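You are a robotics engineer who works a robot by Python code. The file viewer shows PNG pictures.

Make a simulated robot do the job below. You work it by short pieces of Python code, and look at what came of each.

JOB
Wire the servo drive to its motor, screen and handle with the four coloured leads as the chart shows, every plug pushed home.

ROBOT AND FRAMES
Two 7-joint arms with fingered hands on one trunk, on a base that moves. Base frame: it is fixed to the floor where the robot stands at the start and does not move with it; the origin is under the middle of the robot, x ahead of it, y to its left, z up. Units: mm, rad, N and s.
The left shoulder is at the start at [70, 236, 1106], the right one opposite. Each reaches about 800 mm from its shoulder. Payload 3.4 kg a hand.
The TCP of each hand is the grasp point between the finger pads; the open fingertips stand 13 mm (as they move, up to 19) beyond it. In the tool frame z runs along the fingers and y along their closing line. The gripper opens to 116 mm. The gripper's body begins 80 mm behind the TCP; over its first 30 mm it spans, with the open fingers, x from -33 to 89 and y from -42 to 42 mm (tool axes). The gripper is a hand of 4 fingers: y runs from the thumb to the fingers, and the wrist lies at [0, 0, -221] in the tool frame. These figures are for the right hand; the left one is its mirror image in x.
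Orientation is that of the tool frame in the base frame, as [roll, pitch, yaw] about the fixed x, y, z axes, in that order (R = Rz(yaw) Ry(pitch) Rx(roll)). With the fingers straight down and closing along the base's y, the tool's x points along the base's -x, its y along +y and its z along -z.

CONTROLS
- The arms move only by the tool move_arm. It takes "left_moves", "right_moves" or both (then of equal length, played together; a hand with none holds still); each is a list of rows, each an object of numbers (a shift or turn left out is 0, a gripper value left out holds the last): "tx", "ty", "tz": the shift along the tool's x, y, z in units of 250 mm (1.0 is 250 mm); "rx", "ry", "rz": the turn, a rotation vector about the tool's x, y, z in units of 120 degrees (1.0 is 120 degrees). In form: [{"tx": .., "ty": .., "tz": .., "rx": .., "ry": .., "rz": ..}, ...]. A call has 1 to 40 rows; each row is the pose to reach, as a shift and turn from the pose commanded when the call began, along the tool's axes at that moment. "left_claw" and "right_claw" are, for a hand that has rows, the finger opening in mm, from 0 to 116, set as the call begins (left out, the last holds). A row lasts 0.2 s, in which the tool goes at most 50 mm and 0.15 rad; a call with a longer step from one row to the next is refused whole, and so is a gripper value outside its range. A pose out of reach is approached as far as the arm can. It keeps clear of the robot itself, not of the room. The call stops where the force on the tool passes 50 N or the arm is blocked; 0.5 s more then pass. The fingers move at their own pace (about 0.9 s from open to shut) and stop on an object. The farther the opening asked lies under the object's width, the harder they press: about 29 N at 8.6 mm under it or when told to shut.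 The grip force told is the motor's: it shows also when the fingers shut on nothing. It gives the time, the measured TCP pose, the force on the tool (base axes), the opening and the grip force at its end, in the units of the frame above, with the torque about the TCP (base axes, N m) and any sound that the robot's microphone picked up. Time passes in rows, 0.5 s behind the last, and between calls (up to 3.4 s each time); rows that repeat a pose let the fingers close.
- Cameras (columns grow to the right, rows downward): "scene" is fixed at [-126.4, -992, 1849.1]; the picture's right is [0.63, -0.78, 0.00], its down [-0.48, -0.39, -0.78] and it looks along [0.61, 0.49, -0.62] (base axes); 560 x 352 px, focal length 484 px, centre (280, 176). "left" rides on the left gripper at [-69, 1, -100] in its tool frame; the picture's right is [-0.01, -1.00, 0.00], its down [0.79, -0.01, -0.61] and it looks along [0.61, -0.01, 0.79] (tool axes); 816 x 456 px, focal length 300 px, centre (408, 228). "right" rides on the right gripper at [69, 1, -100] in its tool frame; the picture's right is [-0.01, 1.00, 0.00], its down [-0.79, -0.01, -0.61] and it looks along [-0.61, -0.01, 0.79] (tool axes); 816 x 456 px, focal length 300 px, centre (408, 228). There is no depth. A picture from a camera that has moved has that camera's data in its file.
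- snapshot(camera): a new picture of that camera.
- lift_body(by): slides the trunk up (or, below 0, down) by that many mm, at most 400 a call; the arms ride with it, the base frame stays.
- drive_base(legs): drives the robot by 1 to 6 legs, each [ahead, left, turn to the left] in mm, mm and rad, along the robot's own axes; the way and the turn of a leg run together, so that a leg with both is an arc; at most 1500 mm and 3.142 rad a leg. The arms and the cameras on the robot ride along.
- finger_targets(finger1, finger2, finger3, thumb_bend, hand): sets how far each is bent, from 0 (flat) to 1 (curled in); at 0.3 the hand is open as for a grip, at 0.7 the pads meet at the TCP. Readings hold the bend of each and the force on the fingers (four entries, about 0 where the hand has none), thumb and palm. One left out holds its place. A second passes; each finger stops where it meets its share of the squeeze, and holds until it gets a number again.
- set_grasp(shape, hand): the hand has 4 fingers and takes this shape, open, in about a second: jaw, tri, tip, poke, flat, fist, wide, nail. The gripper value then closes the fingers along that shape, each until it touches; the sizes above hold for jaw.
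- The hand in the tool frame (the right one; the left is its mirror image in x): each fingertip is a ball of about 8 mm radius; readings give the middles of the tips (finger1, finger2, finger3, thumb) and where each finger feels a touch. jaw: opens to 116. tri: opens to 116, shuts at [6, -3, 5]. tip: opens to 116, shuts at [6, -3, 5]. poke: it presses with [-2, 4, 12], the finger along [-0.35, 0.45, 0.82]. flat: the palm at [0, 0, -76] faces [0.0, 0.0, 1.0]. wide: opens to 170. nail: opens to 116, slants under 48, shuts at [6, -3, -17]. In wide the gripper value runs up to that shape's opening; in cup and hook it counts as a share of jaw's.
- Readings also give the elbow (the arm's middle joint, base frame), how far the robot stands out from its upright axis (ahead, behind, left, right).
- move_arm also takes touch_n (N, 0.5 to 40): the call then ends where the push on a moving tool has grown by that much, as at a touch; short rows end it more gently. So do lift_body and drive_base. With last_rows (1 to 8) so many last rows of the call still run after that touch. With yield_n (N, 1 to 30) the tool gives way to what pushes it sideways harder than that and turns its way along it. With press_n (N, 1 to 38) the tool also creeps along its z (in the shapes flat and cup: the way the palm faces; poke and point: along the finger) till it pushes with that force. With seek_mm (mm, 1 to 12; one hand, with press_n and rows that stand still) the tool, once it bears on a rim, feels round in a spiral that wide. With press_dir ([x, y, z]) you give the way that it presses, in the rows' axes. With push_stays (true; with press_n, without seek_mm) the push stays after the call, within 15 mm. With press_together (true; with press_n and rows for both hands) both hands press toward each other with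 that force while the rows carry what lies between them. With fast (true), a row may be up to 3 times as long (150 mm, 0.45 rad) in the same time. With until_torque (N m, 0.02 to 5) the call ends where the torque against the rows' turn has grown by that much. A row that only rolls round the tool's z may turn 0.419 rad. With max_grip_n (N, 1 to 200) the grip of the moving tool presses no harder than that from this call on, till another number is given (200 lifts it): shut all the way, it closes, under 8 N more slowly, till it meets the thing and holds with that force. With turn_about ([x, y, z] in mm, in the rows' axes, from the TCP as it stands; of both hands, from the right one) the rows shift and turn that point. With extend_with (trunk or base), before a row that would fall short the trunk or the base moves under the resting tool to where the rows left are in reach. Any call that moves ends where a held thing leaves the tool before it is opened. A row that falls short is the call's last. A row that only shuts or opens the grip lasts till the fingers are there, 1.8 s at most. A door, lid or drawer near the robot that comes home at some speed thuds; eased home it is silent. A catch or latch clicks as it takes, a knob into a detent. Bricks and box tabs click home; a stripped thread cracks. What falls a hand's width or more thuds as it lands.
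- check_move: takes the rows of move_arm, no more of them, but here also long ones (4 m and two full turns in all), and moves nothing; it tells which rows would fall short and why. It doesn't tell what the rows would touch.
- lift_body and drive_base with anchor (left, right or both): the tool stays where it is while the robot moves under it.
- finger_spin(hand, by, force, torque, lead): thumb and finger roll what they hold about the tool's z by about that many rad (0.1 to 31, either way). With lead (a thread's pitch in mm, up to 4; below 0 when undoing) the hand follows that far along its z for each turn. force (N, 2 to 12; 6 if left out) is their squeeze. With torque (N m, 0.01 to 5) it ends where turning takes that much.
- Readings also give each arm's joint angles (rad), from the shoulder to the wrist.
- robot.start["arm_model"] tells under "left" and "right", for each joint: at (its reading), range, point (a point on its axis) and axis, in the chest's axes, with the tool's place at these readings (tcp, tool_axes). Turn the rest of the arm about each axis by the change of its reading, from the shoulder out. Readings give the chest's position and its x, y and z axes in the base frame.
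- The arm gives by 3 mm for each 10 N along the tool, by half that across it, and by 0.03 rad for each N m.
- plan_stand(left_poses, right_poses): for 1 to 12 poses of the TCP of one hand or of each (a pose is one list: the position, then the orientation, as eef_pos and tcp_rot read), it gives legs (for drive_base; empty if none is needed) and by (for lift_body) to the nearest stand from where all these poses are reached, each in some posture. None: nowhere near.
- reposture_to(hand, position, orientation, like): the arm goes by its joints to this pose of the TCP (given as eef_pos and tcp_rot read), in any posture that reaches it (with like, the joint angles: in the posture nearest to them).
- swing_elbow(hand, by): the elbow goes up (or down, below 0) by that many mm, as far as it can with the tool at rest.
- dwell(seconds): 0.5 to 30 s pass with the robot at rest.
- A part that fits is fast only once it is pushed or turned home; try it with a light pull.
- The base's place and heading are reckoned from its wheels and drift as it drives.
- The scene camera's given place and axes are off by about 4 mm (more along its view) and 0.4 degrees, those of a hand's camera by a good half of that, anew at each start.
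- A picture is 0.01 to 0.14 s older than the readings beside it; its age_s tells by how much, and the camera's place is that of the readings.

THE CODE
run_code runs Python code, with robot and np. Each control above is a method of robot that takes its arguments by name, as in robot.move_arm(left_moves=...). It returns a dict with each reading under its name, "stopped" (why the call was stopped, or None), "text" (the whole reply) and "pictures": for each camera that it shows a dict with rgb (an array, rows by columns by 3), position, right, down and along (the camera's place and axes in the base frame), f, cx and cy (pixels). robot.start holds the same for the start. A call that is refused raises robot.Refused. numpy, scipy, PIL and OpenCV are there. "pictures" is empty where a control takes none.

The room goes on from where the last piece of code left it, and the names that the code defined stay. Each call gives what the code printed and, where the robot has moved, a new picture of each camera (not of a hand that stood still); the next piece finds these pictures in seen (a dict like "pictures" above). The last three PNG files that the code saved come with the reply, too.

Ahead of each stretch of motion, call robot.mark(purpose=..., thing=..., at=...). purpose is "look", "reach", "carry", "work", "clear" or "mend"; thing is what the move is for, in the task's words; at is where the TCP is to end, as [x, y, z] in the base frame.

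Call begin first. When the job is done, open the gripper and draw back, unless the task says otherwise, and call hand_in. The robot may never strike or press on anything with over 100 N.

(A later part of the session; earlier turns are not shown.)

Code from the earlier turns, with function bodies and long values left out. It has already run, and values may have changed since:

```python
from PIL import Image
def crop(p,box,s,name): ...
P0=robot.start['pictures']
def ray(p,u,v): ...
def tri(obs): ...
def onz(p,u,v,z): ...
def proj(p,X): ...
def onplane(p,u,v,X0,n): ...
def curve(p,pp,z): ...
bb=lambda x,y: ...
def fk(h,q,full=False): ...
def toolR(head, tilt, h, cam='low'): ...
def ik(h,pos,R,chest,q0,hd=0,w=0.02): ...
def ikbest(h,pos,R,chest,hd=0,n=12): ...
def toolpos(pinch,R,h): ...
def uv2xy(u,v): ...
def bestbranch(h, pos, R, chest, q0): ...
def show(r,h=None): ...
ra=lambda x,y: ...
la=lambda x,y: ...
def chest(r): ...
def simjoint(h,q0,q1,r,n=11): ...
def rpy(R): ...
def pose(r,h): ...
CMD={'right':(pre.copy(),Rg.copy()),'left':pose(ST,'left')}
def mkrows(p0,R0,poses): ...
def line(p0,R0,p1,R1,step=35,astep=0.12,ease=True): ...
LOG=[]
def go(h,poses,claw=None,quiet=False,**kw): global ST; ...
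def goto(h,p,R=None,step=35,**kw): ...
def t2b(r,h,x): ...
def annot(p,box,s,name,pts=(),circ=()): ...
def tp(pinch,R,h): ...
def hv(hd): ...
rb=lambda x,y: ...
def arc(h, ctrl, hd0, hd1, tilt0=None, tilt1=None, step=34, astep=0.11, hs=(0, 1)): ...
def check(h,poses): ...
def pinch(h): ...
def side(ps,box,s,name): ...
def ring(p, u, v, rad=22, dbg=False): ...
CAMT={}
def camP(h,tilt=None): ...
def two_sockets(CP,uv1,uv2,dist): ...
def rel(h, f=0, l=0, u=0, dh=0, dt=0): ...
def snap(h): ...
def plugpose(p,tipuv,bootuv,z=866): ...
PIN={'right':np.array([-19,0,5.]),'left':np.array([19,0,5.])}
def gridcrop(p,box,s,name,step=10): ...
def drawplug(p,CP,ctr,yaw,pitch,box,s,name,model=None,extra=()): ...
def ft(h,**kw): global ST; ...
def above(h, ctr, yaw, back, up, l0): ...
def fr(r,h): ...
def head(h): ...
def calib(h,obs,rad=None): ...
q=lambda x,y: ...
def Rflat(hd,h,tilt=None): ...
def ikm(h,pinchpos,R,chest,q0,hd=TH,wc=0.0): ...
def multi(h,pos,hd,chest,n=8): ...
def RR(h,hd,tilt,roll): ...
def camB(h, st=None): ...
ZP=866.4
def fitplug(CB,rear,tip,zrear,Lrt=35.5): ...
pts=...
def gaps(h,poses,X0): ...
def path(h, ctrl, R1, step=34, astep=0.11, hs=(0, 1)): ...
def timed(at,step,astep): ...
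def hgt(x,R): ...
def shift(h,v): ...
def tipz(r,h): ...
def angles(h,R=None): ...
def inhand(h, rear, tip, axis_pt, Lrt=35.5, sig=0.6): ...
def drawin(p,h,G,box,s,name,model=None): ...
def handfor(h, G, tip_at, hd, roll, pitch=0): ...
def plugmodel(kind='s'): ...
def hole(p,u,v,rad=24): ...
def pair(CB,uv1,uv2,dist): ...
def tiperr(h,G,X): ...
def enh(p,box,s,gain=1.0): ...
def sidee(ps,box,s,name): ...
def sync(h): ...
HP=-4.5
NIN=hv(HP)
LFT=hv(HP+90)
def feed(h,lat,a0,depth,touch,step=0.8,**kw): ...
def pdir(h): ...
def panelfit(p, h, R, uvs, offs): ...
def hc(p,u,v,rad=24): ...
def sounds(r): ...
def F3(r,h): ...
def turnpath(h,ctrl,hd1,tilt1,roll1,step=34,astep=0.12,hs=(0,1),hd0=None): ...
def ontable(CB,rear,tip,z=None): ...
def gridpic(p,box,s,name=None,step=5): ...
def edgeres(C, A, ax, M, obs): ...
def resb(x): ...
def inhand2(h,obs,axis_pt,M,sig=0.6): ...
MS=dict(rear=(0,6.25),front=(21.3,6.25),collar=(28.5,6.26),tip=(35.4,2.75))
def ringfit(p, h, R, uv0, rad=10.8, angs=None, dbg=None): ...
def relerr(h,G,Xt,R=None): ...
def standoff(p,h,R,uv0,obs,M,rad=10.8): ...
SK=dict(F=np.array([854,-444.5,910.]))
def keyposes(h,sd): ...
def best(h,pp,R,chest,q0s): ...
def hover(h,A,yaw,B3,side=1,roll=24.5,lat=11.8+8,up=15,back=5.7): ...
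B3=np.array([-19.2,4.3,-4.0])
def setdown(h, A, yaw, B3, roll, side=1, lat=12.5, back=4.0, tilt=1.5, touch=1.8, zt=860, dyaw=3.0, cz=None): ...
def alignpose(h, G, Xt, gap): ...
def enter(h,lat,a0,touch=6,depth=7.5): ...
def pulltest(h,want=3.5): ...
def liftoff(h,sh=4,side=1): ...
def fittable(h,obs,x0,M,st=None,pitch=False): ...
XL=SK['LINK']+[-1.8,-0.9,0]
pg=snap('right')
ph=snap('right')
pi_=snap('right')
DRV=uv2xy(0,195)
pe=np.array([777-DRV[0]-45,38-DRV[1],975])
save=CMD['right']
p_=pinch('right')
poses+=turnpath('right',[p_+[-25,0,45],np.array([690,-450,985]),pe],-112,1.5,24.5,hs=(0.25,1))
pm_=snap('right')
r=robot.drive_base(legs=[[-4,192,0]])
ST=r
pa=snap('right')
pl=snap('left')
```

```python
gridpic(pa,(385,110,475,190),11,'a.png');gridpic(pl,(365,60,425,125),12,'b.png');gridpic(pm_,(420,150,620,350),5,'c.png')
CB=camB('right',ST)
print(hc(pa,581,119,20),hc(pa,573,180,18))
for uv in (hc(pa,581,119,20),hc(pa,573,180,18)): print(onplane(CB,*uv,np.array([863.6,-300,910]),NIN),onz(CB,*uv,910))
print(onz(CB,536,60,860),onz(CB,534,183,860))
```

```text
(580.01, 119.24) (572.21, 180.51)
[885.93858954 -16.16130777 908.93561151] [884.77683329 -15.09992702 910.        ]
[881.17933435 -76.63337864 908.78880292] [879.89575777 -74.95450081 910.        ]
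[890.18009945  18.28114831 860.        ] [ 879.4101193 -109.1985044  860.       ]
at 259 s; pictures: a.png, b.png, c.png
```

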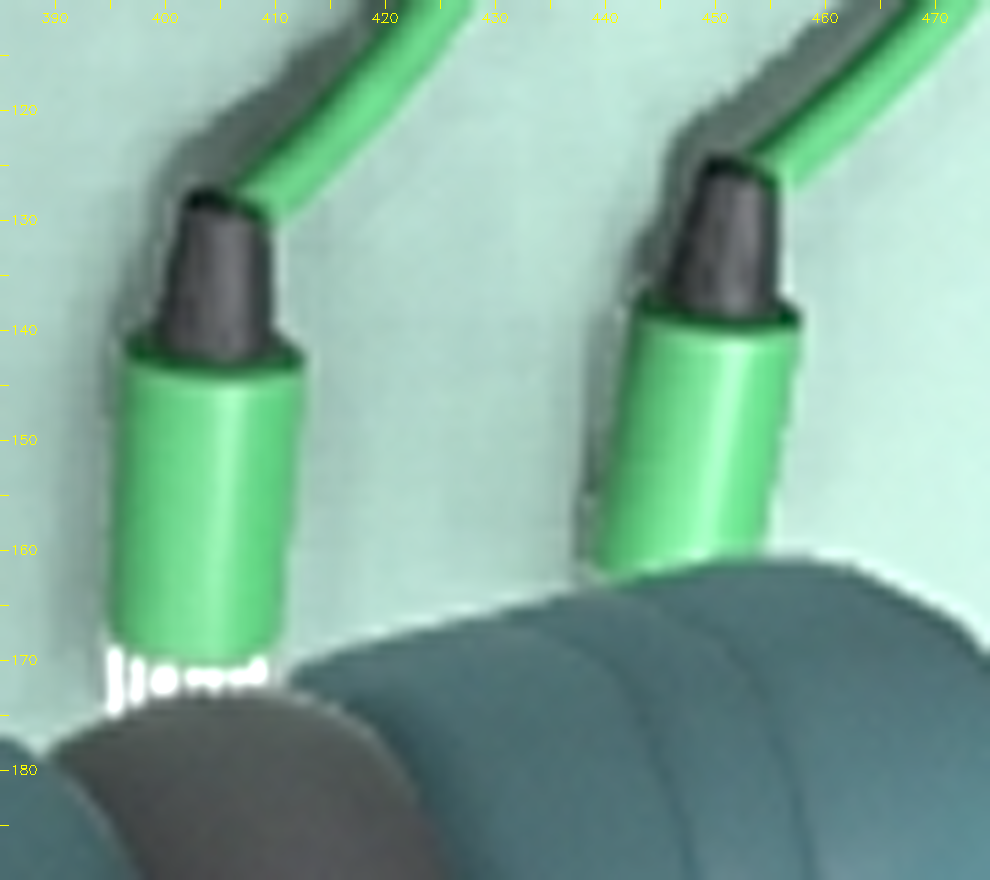

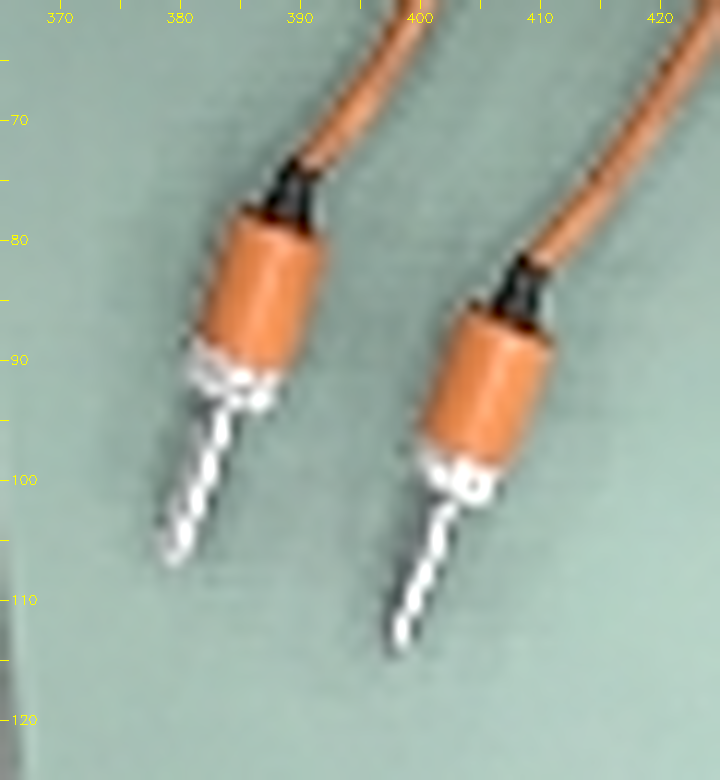

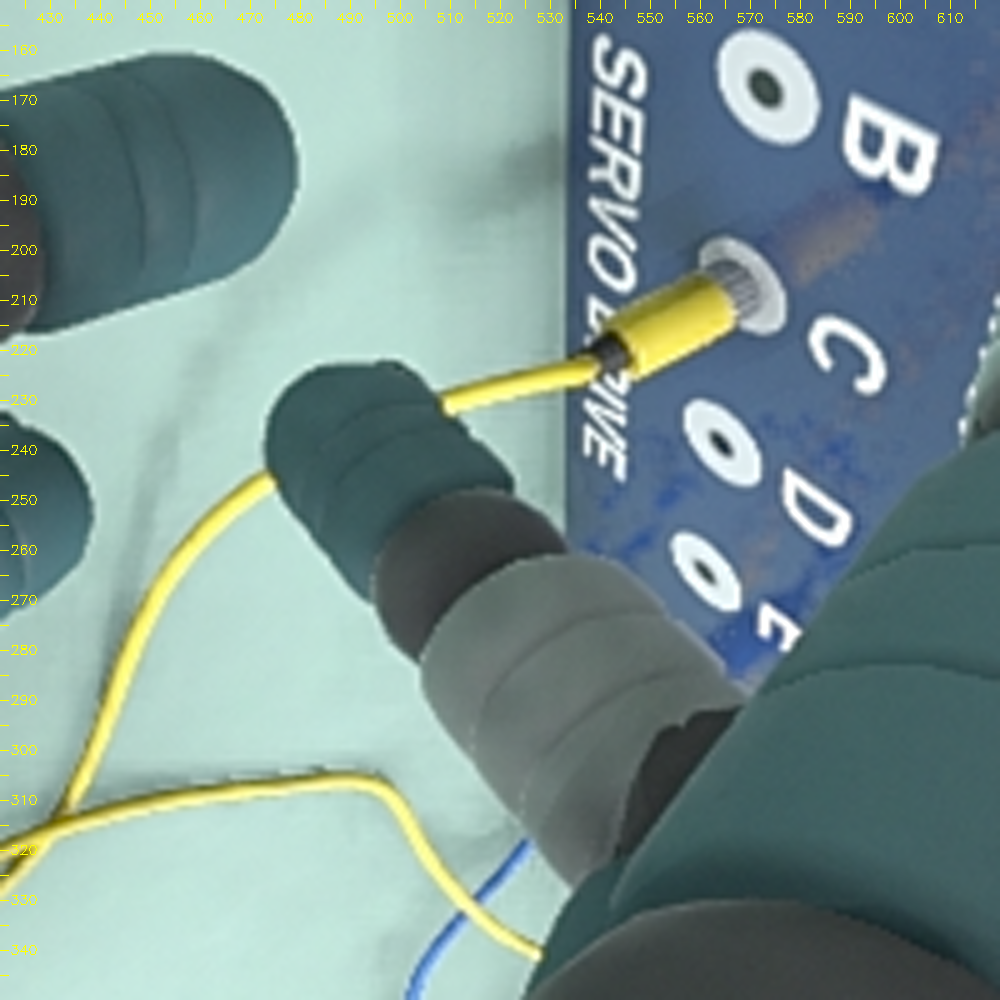

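```python
A,yw=ontable(CB,(404.5,141.7),(402.8,167.2));A_2,yw2=ontable(CB,(450.3,138.2),(446.3,162))
print('widths',np.linalg.norm(onz(CB,396.3,145,ZP)-onz(CB,412.7,145,ZP)))
SK['POWER']=np.array([885.5,-15.7,909.5]);SK['SENSOR']=np.array([880.6,-76,909.5])
p1,R1=hover('right',A,yw+3,B3,up=12,lat=19.5,back=4);pe=p1+R1@PIN['right']
poses=path('right',[pe+[-5,0,60],pe],R1,step=25)
check('right',poses);print(gaps('right',poses,SK['POWER']))
p2,R2=hover('right',A_2,yw2+3,B3,up=0,lat=12.5,back=4);print(gaps('right',[(p2,R2)],SK['POWER']),p2+R2@np.array([19,87,-8]))
for nm,a,b in (('O1',(388.3,78.5),(379.6,106)),('O2',(407.3,86.7),(398.3,113.3))):
    a_=onz(pl,*a,868);T=onz(pl,*b,868);print(nm,a_.round(1),T.round(1),np.linalg.norm(T-a_).round(1),np.degrees(np.arctan2(*(T-a_)[[1,0]])).round(1))
```

```text
rear [763.4  22.3 866.4] yaw -117.2 len 20.7
rear [798.9   3.1 866.4] yaw -117.8 len 20.5
widths 13.762518674590552
6 every row is in reach
right fingertips at the last pose, as now bent (base frame): [[831.0, 39.0, 918.0], [778.0, 21.0, 887.0], [748.0, 35.0, 882.0], [770.0, 66.0, 892.0]]
[71, 65, 59, 55, 53, 51]
[7] [872.52589185  15.68665227 905.02380462]
O1 [634.6 229.9 868. ] [585.3 254.  868. ] 54.9 153.9
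O2 [616.8 194.5 868. ] [567.6 217.5 868. ] 54.3 154.9
at 259 s; pictures: scene
```

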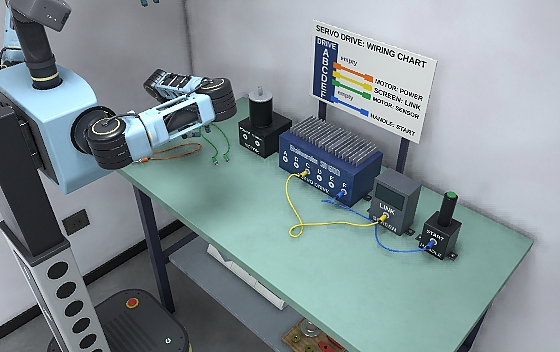

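```python
robot.mark(purpose='reach',thing='green lead, first plug',at=list(p1.round(1)))
r=go('right',poses,quiet=True);fr(r,'right');print(sounds(r),tipz(r,'right'))
pa=snap('right');gridpic(pa,(390,195,500,315),8,'a.png')
```

```text
t 260.5 None F [0.1, 0.0] tips [[-19.3, 36.6, 4.6], [-19.0, 5.1, -5.1]] touch [0, 0] wrist [-1.2, 0.9, 0.1] pinch [753.4  31.4 876.4]
[] [np.float64(25.5), np.float64(21.2)]
at 261 s; pictures: scene, right, a.png
```

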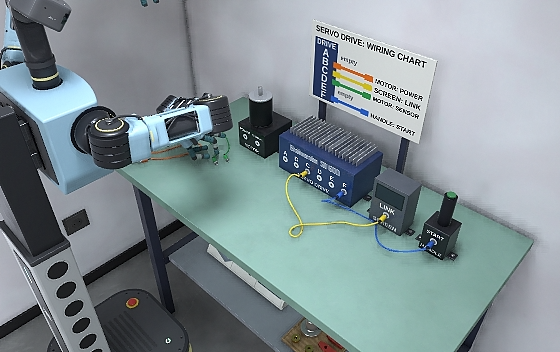

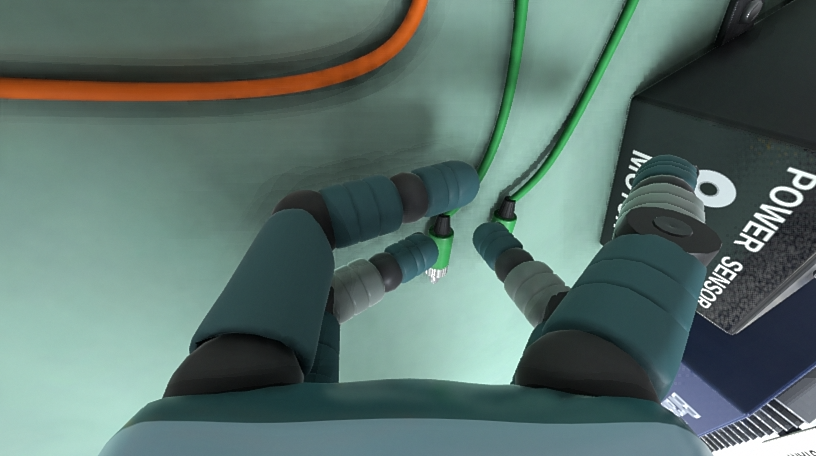

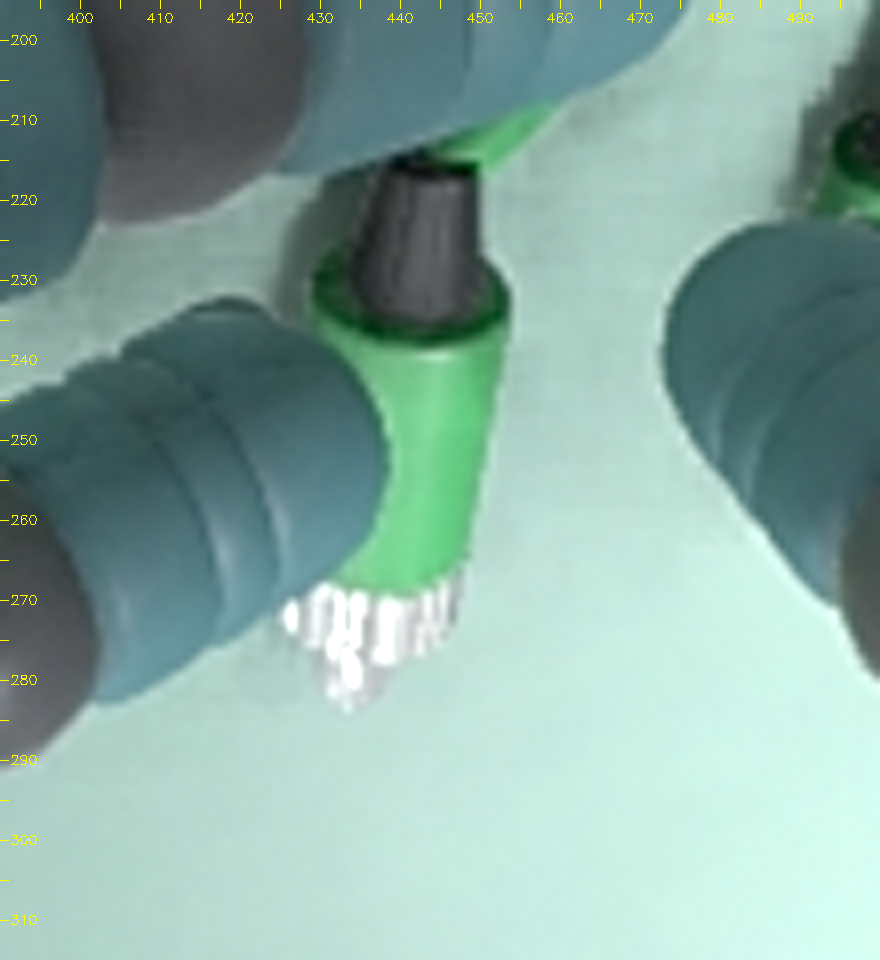

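```python
A1,y1=ontable(camB('right'),(441.5,230.3),(434.3,279.3));A2,y2=ontable(camB('right',ST),(441.5,230.3),(434.3,279.3))
A=(A1+A2)/2;yw=(y1+y2)/2;B3=np.array([-19.1,4.8,-4.6])
r=setdown('right',A,yw,B3,24.5,back=3.8,lat=12.3,touch=1.5)
pa=snap('right');gridpic(pa,(390,195,500,315),8,'a.png')
```

```text
rear [763.4  22.9 866.4] yaw -117.9 len 35.3
rear [763.4  23.5 866.4] yaw -117.8 len 35.3
t 263.7 stopped in row 14 (right hand): the force on the tool changed by as much as was asked; the commanded pose now lies on the row's line, as far along as the tool got F [0.0, 2.8] tips [[-19.3, 36.6, 4.6], [-19.2, 5.6, -4.1]] touch [None, [-17.8, 3.5, 3.0]] wrist [1.3, -0.5, 3.5] pinch [760.   29.1 863.3]
n 3 [0.0, 0.0, 2.8, 0.1, 0.0, 0.0] [np.float64(12.4), np.float64(7.4)]
at 264 s; pictures: scene, right, a.png
```

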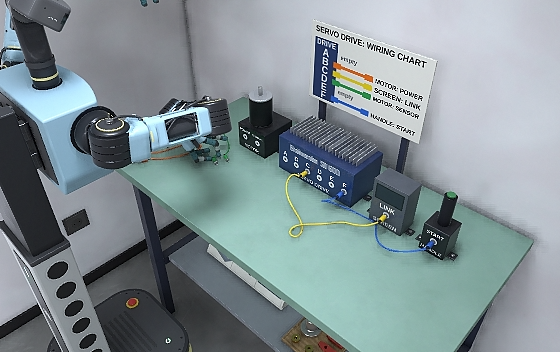

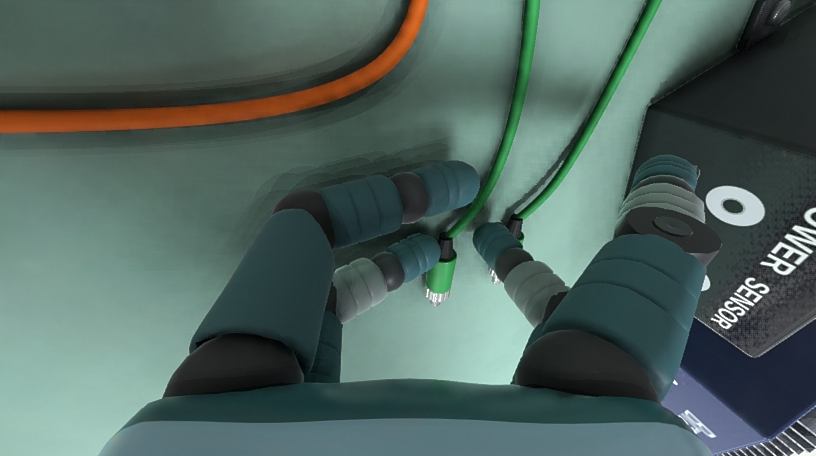

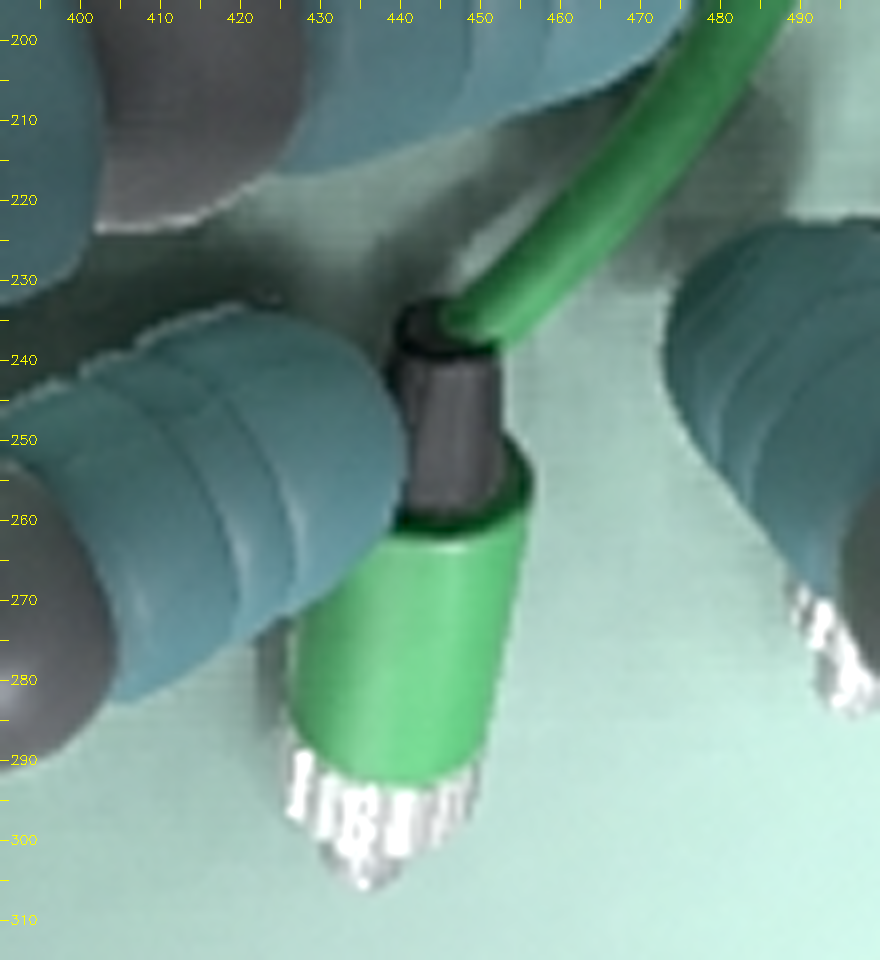

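```python
r=ft('right',finger2=0.78)
pb=snap('right')
F=r['right_finger forces']
if F[1]>4 and F[2]>4:
    robot.mark(purpose='carry',thing='green lead, first plug',at=[785,-345,910])
    r=go('right',[shift('right',[0,0,d]) for d in (2,5,9,14,20)],quiet=True);fr(r,'right');print(sounds(r))
pc=snap('right');Image.fromarray(np.hstack([gridpic(pb,(400,215,480,315),8),gridpic(pc,(400,215,480,315),8)])).save('a.png')
```

```text
t 265.2 bend [0.05, 0.62, 0.77, 0.9] F [6.3, 3.7] tips [[-19.8, 19.8, 2.9], [-19.5, 3.5, -5.1]] touch [[-17.1, 18.7, 8.7], [-18.3, 6.4, -0.8]] wrist [2.0, -0.5, 4.9] None
at 265 s; pictures: scene, a.png
```

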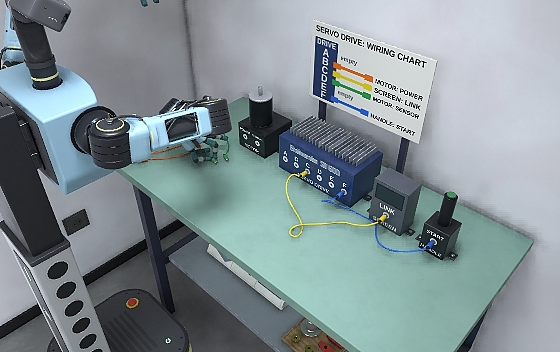

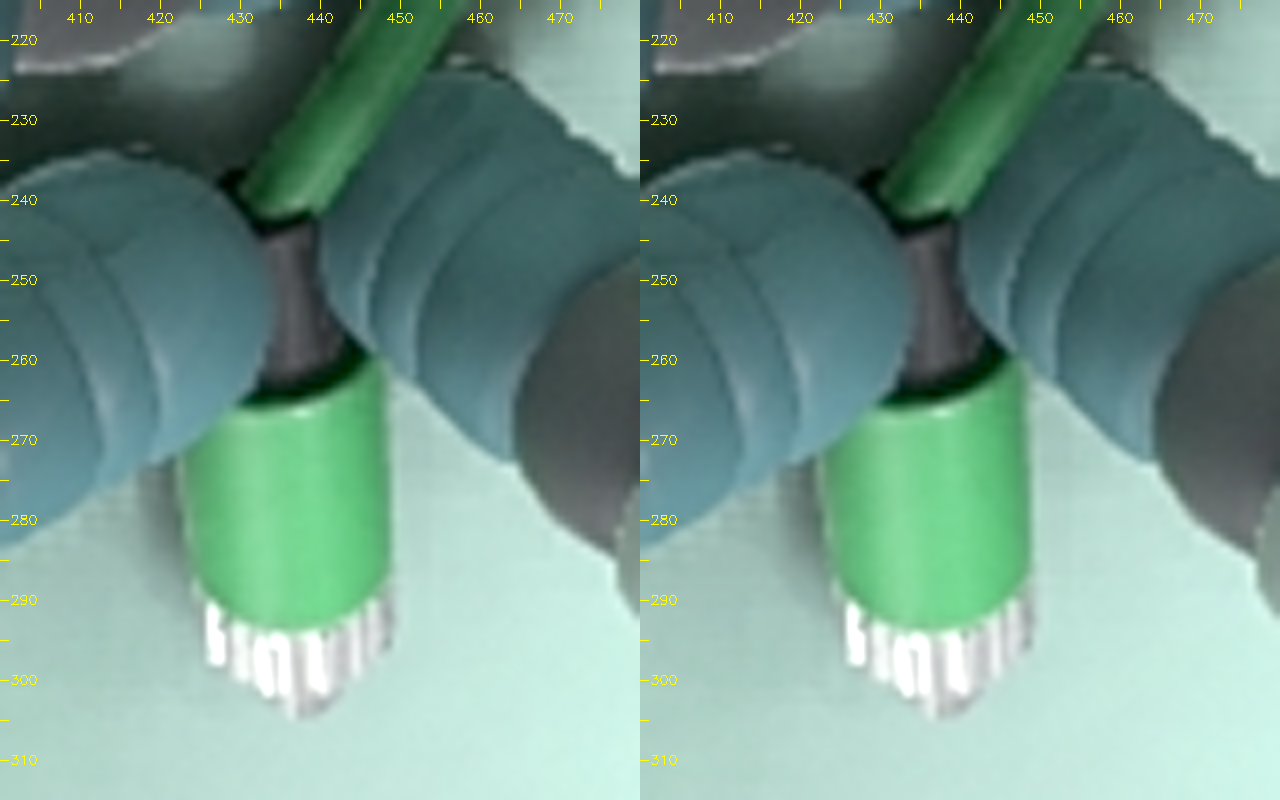

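```python
robot.mark(purpose='carry',thing='green lead, first plug',at=[785,-345,910])
r=go('right',[shift('right',[0,0,d]) for d in (1.2,2.6,4.5,8,13,19)],quiet=True);fr(r,'right');print(sounds(r))
pc=snap('right');Image.fromarray(np.hstack([gridpic(pb,(400,215,480,315),8),gridpic(pc,(400,215,480,315),8)])).save('a.png')
```

```text
t 267.1 None F [5.9, 8.4] tips [[-18.9, 22.9, 4.9], [-19.4, 5.8, -3.2]] touch [[-20.1, 17.1, 3.2], [-18.8, 10.1, 0.0]] wrist [0.3, -0.3, 0.3] pinch [760.3  29.9 882.6]
[]
at 267 s; pictures: scene, right, a.png
```

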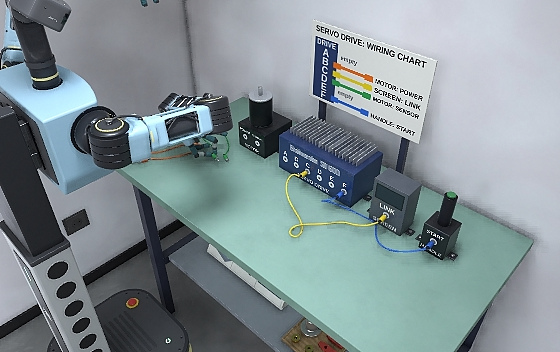

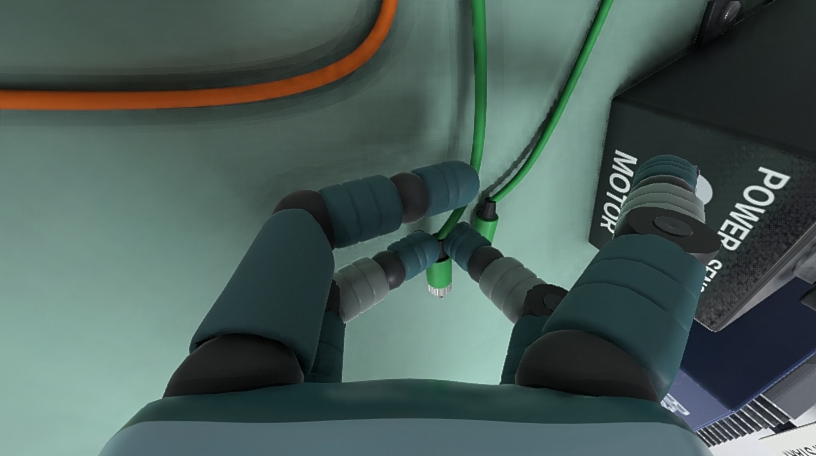

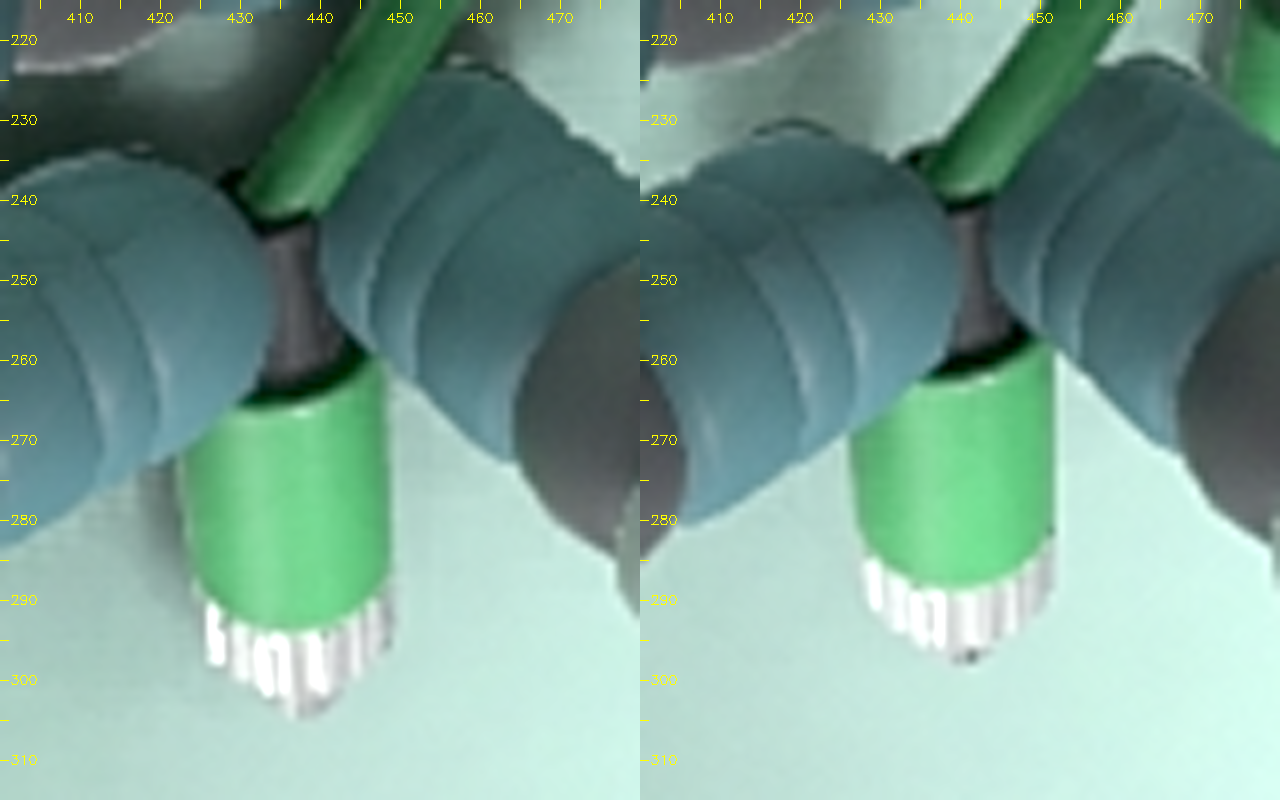

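```python
ps_=snap('scene');gridpic(P0['scene'],(140,105,260,185),11,'a.png');gridpic(ps_,(270,150,400,250),9,'b.png')
ob={k:np.array(v) for k,v in dict(rear=[(435,262.7),(441,262.3),(447,260),(450.5,257.5)],front=[(428.5,283),(432,287),(440,288.8),(446,287),(450.5,283)],collar=[(429.5,290.5),(433,294),(446,294),(450,290)],tip=[(440.7,298)],side=[(426,270),(427,280),(452,261),(452,277)]).items()}
G=inhand2('right',ob,(-19.3,13.7,1.2),MS);PIN['right']=G['pin'].copy()
```

```text
shoulder ahead 4.0 dy 5.0 dz 9.2 pinch [-19.3  13.1   1.1] tip [-58.   16.5   7.3] max res 0.24
at 267 s; pictures: a.png, b.png
```

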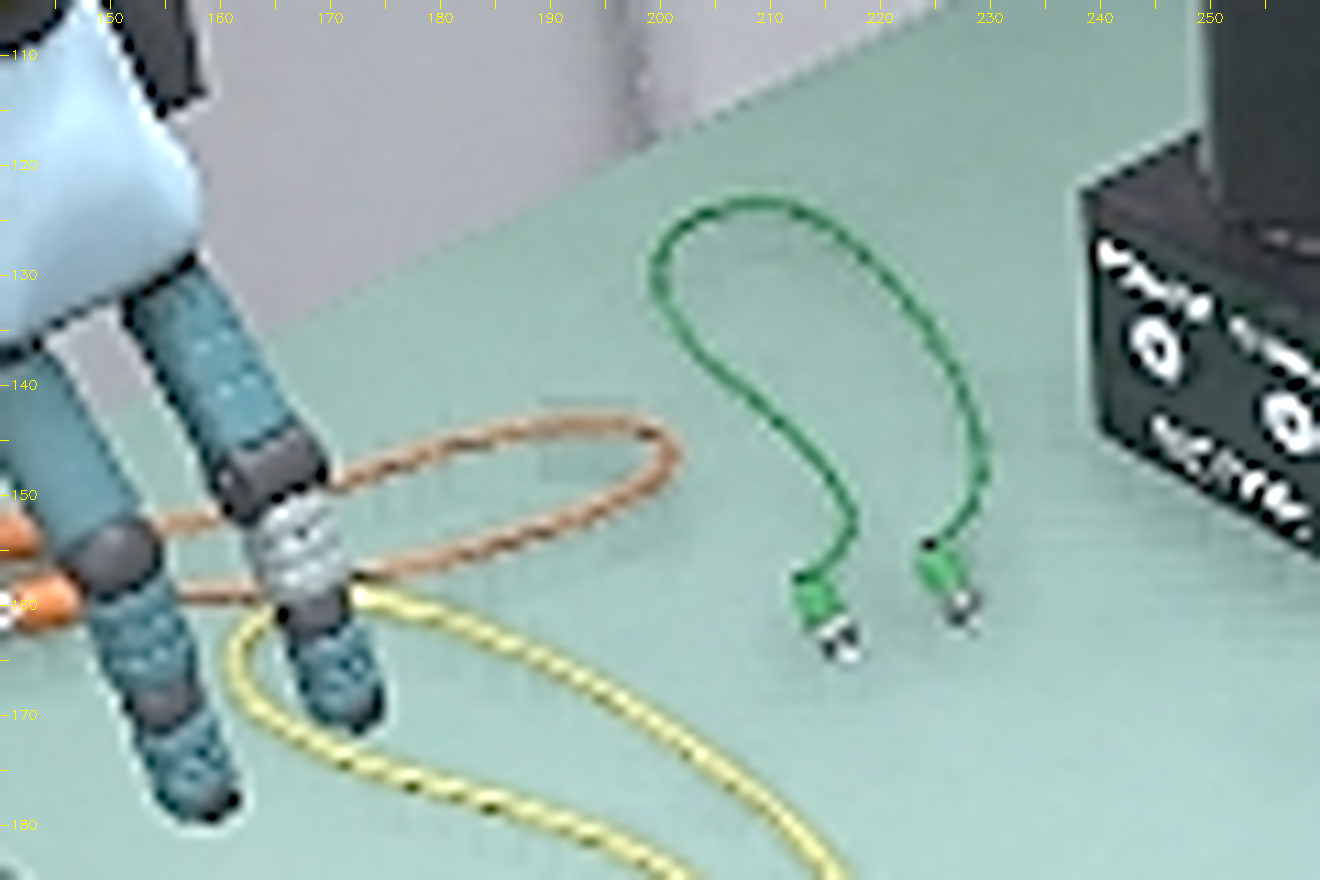

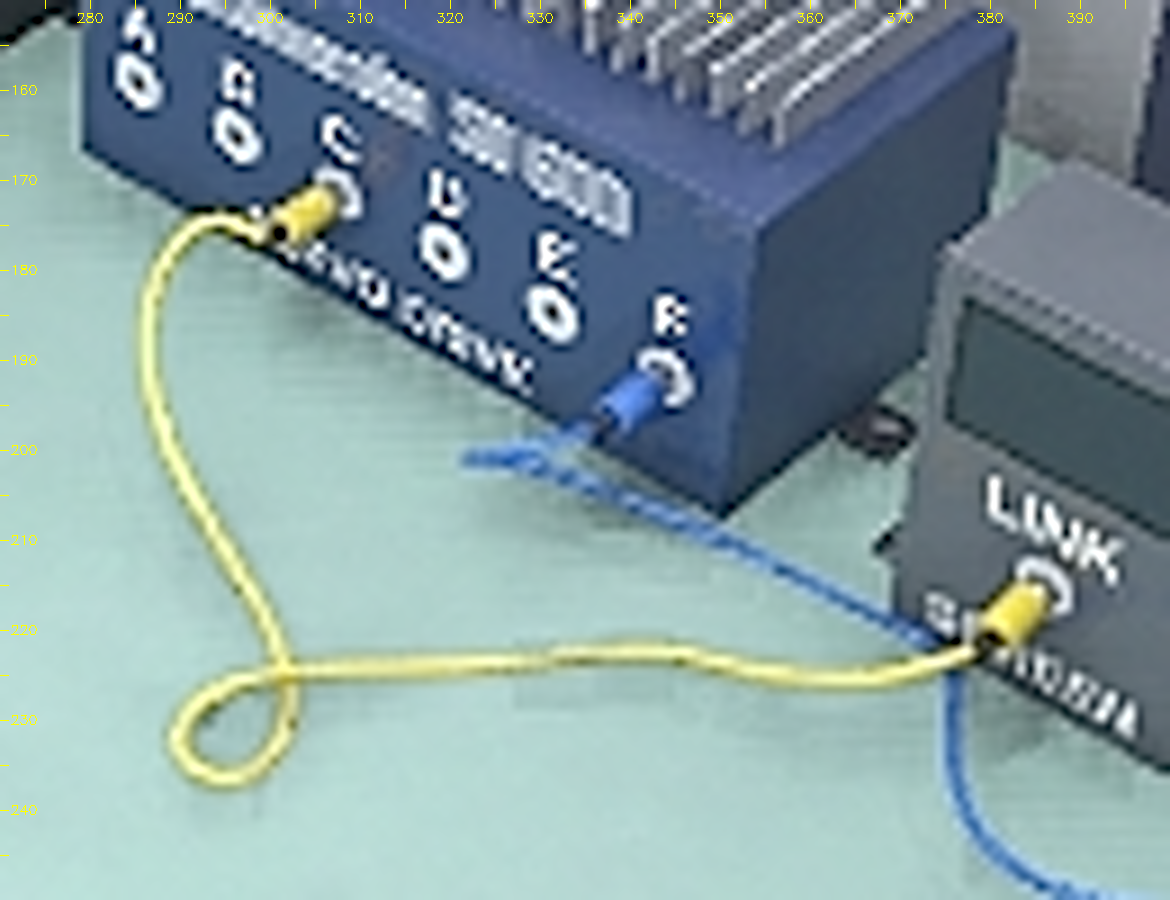

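```python
S=P0['scene']
gp=np.array([onz(S,u,v,862.5) for u,v in [(213,157.5),(217.5,153),(215.5,147.5),(210,142.5),(203,136),(199.7,130),(202,125.5),(209,123.3),(215,125.5),(222,132),(227,140),(229.3,147.5),(227.5,152),(224.5,154.5)]])
print(gp[:,:2].round().tolist(),np.linalg.norm(np.diff(gp,axis=0),axis=1).sum())
l=[l for l in LOG if abs(l['time_s']-256.4)<0.05][0];CM=camB('right',l)
# yellow cord: match points of the scene picture with the curve in the hand picture
hp=np.array([(539,223.5),(522,227),(509,230),(490,237),(475,246),(460,257),(451,270),(443,289),(433,313),(415,332)],float)
tt=np.linspace(0,len(hp)-1,300);hc_=np.c_[np.interp(tt,range(len(hp)),hp[:,0]),np.interp(tt,range(len(hp)),hp[:,1])]
YC=[]
for uv in [(299,176),(294,174.3),(290,176.5),(287,182),(286.7,190),(289,199),(293,208),(298,217),(301.5,224)]:
    o=[tri([(ps_,*uv),(CM,*q)]) for q in hc_];b=min(o,key=lambda x:x[1][0]+x[1][1]);YC.append(b[0]);d_=b[0]-np.array([863.6,-300,860]);print(uv,b[0].round(),b[1],'ahead %.0f left %.0f up %.0f'%(d_@NIN,d_@LFT,d_[2]))
```

```text
[[781.0, 39.0], [809.0, 45.0], [829.0, 75.0], [839.0, 112.0], [853.0, 163.0], [873.0, 202.0], [900.0, 218.0], [928.0, 208.0], [931.0, 180.0], [916.0, 127.0], [889.0, 76.0], [860.0, 37.0], [836.0, 22.0], [818.0, 20.0]] 497.29937792809153
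(299, 176) [ 831. -294.  912.] [2.6, 2.6] ahead -33 left 4 up 52
(294, 174.3) [ 823. -281.  919.] [0.9, 0.9] ahead -42 left 16 up 59
(290, 176.5) [ 810. -276.  917.] [0.0, 0.0] ahead -55 left 20 up 57
(287, 182) [ 792. -278.  907.] [0.1, 0.1] ahead -73 left 17 up 47
(286.7, 190) [ 774. -291.  893.] [0.0, 0.0] ahead -90 left 2 up 33
(289, 199) [ 759. -312.  879.] [0.0, 0.0] ahead -103 left -20 up 19
(293, 208) [ 745. -339.  866.] [0.0, 0.0] ahead -115 left -48 up 6
(298, 217) [ 730. -369.  858.] [0.0, 0.0] ahead -128 left -80 up -2
(301.5, 224) [ 716. -393.  855.] [0.1, 0.1] ahead -140 left -105 up -5
at 267 s; pictures: none, as the robot has not moved
```

```python
XC=np.array([863.6,-300,909.8]);XD=XC-LFT*48.6
p1,R1=handfor('right',G,XD-NIN*21,HP,0)
a1=angles('right',R1);print(a1,p1)
pe=p1+R1@PIN['right'];ps=pinch('right')
poses=turnpath('right',[ps+[-30,-70,65],np.array([690,-220,935]),pe-NIN*110+[0,-10,14],pe],a1[0],a1[1],a1[2],hs=(0.25,0.9),step=28)
c=check('right',poses+[(poses[-1][0]+NIN*42,poses[-1][1])]);print(gaps('right',poses,XD))
print([round(min((p+R@np.array(x))[2]-rad-860 for x,rad in pts.values())) for p,R in poses])
print([round(min(np.linalg.norm(p+R@np.array(x)-y)-rad for x,rad in list(pts.values())+[(G['tip'],6)] for y in YC)) for p,R in poses])
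if 'every row' in c['text']:
    robot.mark(purpose='carry',thing='green lead, first plug',at=list(poses[-1][0].round(1)))
    r=go('right',poses,quiet=True);fr(r,'right');print(sounds(r))
    pc=snap('right');gridpic(pc,(395,220,475,340),9,'a.png')
```

```text
(np.float64(-9.459351095726579), np.float64(9.139677974744576), np.float64(0.3966385653464336)) [ 778.49881051 -353.45035014  907.69177642]
27 every row is in reach
right fingertips at the last pose, as now bent (base frame): [[814.0, -266.0, 912.0], [842.0, -338.0, 906.0], [838.0, -354.0, 913.0], [801.0, -337.0, 915.0]]
[48, 52, 56, 60, 64, 68, 71, 75, 80, 85, 91, 96, 102, 108, 113, 116, 114, 111, 108, 105, 101, 96, 91, 80, 64, 50]
[27, 35, 43, 49, 54, 58, 61, 63, 65, 66, 66, 66, 66, 64, 62, 60, 58, 56, 53, 51, 49, 47, 45, 42, 40, 38]
[256, 243, 228, 213, 195, 178, 161, 144, 127, 111, 95, 81, 68, 56, 46, 40, 36, 36, 35, 30, 25, 22, 20, 20, 25, 16]
t 273.6 None F [4.6, 7.3] tips [[-18.9, 22.9, 4.9], [-19.4, 5.8, -3.2]] touch [[-19.3, 16.6, 3.4], [-18.0, 9.9, 0.0]] wrist [0.0, 0.4, 0.1] pinch [ 799.2 -343.2  909. ]
[]
at 274 s; pictures: scene, right, a.png
```

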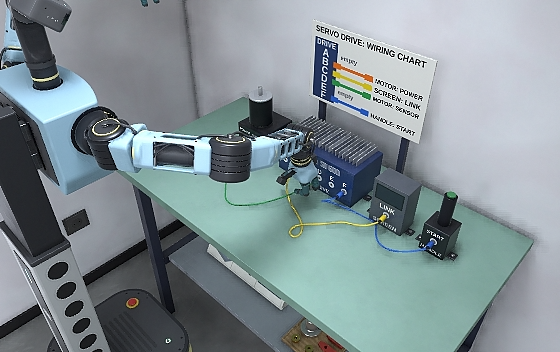

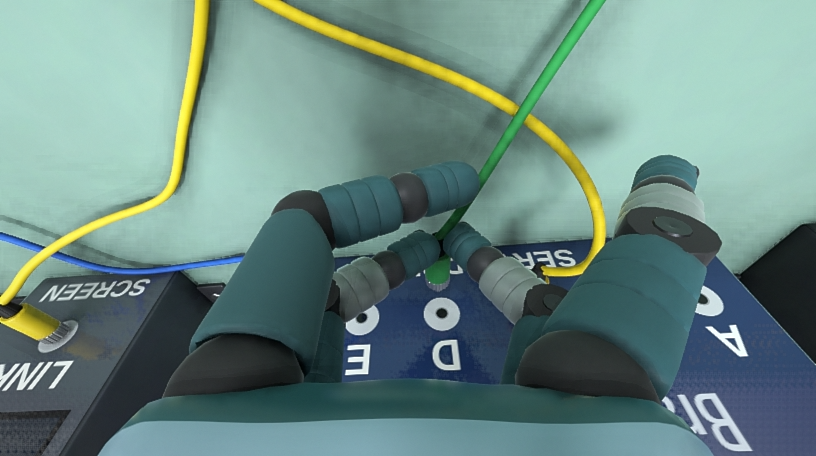

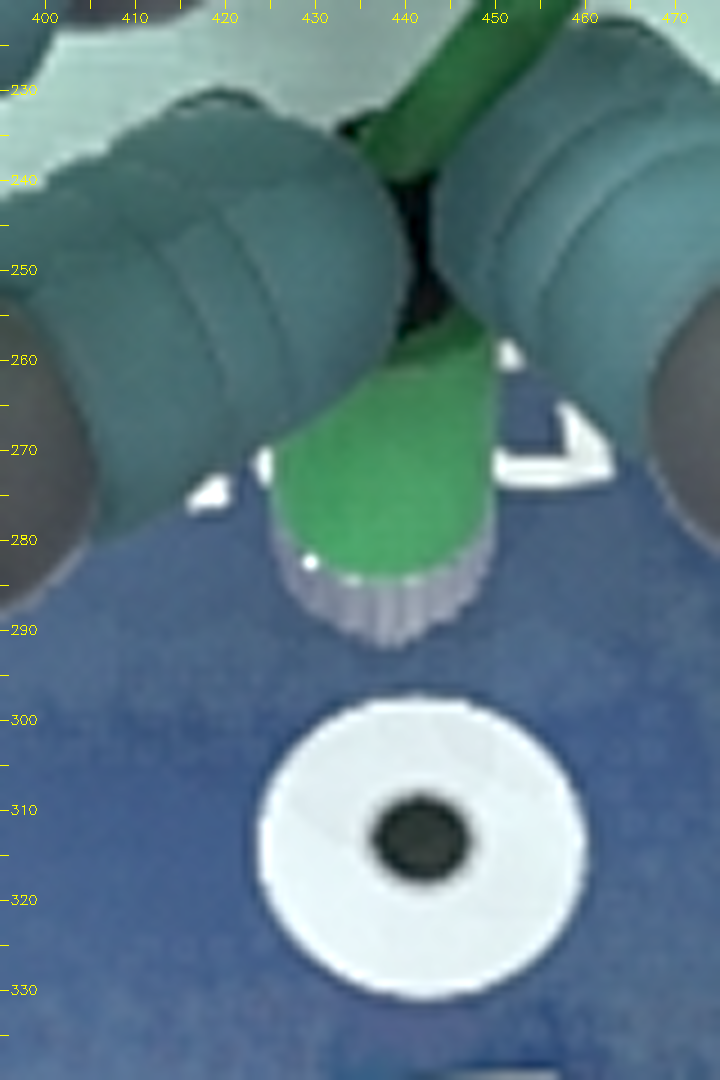

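```python
ob={k:np.array(v) for k,v in dict(rear=[(438.5,260.7),(443,259.5),(448.5,257)],front=[(426,276),(429,281),(433,283.3),(437.5,284),(443,283),(447.5,279)],collar=[(427,284),(431,288.7),(444,288.7),(448,284.5)],tip=[(438,292)],side=[(450.5,260),(450,273),(425,272)],boot=[(432.7,234.7),(436,232.7)]).items()}
G=inhand2('right',ob,(-19.2,13.6,1.6),MS);PIN['right']=G['pin'].copy()
Rm=pose(ST,'right')[1]
Xt=ringfit(pc,'right',Rm,(441.8,313.3),angs=np.arange(0,360,8),rad=10.72);d=relerr('right',G,Xt,Rm);print(t2b(ST,'right',Xt))
p1,R1=alignpose('right',G,Xt,6.5);print(angles('right',R1))
r=goto('right',p1,R1,step=6,quiet=True);fr(r,'right')
pd=snap('right');gridpic(pd,(400,225,470,325),10,'a.png')
Rm=pose(ST,'right')[1]
uv=proj(CAMT['right'],G['tip']+G['ax']*6.5);print(uv)
Xt=ringfit(pd,'right',Rm,uv,rad=10.72);Xt=ringfit(pd,'right',Rm,proj(CAMT['right'],Xt),rad=10.72);d=relerr('right',G,Xt,Rm);print(t2b(ST,'right',Xt))
```

```text
shoulder ahead 4.3 dy 3.0 dz 13.2 pinch [-19.2  13.3   2.4] tip [-57.8  15.3  11.5] max res 0.33
ring n 45 rms 0.09 centre px [441.7 313.4] tool [-79.3  19.    9.5]
hole - tipball: ahead 21.2 left 1.7 up 5.6  plug heading -6.8 pitch -3.7
[ 859.96705249 -347.66891242  910.63922709]
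(np.float64(-7.1534119103336975), np.float64(12.795311218505276), np.float64(0.6399271841364726))
t 274.9 None F [4.5, 7.2] tips [[-18.9, 22.9, 4.9], [-19.4, 5.8, -3.2]] touch [[-21.2, 17.4, 3.6], [-18.3, 9.8, 0.9]] wrist [-0.4, -0.5, 1.1] pinch [ 812.7 -343.8  911.4]
[436.88588619 291.86962605]
ring n 28 rms 0.06 centre px [434.8 291.9] tool [-64.4  14.5  13.3]
ring n 28 rms 0.04 centre px [434.8 291.8] tool [-64.   14.5  13. ]
hole - tipball: ahead 6.4 left -1.2 up -0.1  plug heading -4.6 pitch -0.3
[ 858.56968937 -348.66320739  911.02000561]
at 275 s; pictures: scene, right, a.png
```

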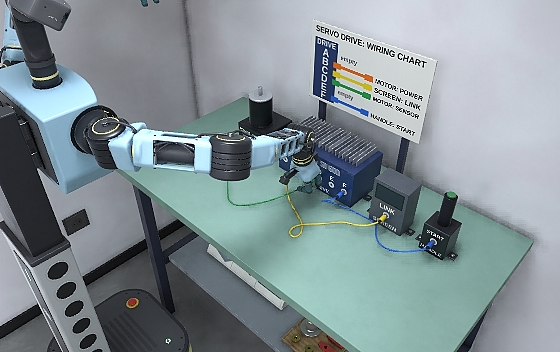

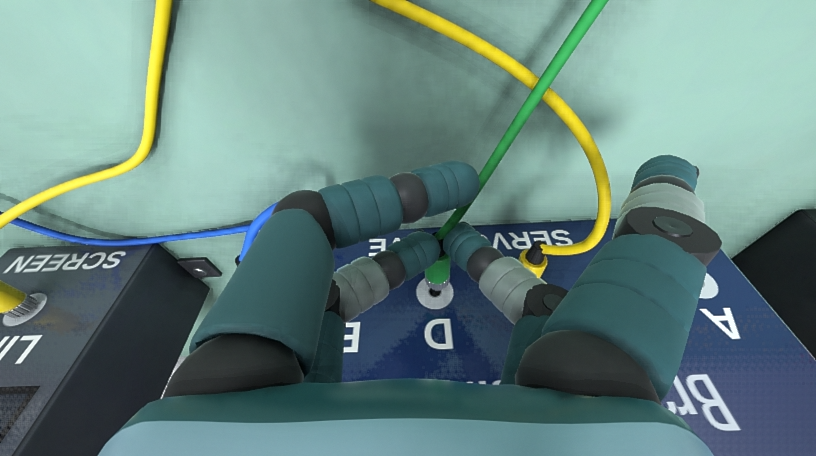

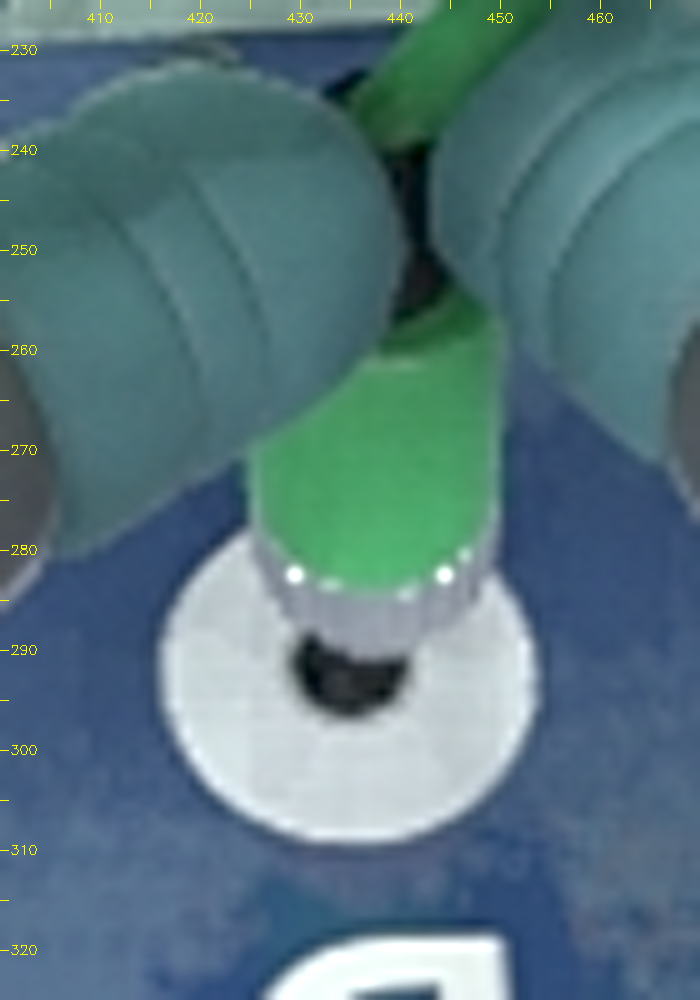

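```python
robot.mark(purpose='work',thing='green plug into drive socket D',at=list((CMD['right'][0]+NIN*13).round(1)))
r=enter('right',LFT*(-1.3)+[0,0,0.1],3.6,touch=5.5)
pe_=snap('right');Image.fromarray(np.hstack([gridpic(pd,(400,225,470,320),10),gridpic(pe_,(400,225,470,320),10)])).save('a.png')
Rm=pose(ST,'right')[1]
Xt=ringfit(pe_,'right',Rm,proj(CAMT['right'],G['tip']),rad=10.72);Xt=ringfit(pe_,'right',Rm,proj(CAMT['right'],Xt),rad=10.72);v=Rm@(Xt-G['pin']);print('hole - pinch',v@NIN,v@LFT,v[2],angles('right',Rm))
```

```text
t 277.9 stopped in row 12 (right hand): the force on the tool changed by as much as was asked; the commanded pose now lies on the row's line, as far along as the tool got F [4.9, 7.3] tips [[-18.9, 22.9, 4.9], [-19.4, 5.8, -3.2]] touch [[-20.1, 17.0, 3.2], [-17.5, 10.2, 1.1]] wrist [-1.8, 0.7, -0.8] pinch [ 820.4 -345.2  910.2]
advance 7.8 [-1.8  0.6 -0.8] ["stopped in row 12 (right hand): the force on the tool changed by as much as was asked; the commanded pose now lies on the row's line, as far along as the tool got"]
ring n 28 rms 0.08 centre px [438.1 286.2] tool [-57.2  15.9  11.2]
ring n 28 rms 0.07 centre px [438.1 286.2] tool [-57.4  15.9  11.3]
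hole - pinch 39.24716756252791 0.6193874331594493 -0.09652698864062183 (np.float64(-7.366697184063461), np.float64(12.835401059878194), np.float64(0.759343513393268))
at 278 s; pictures: scene, right, a.png
```

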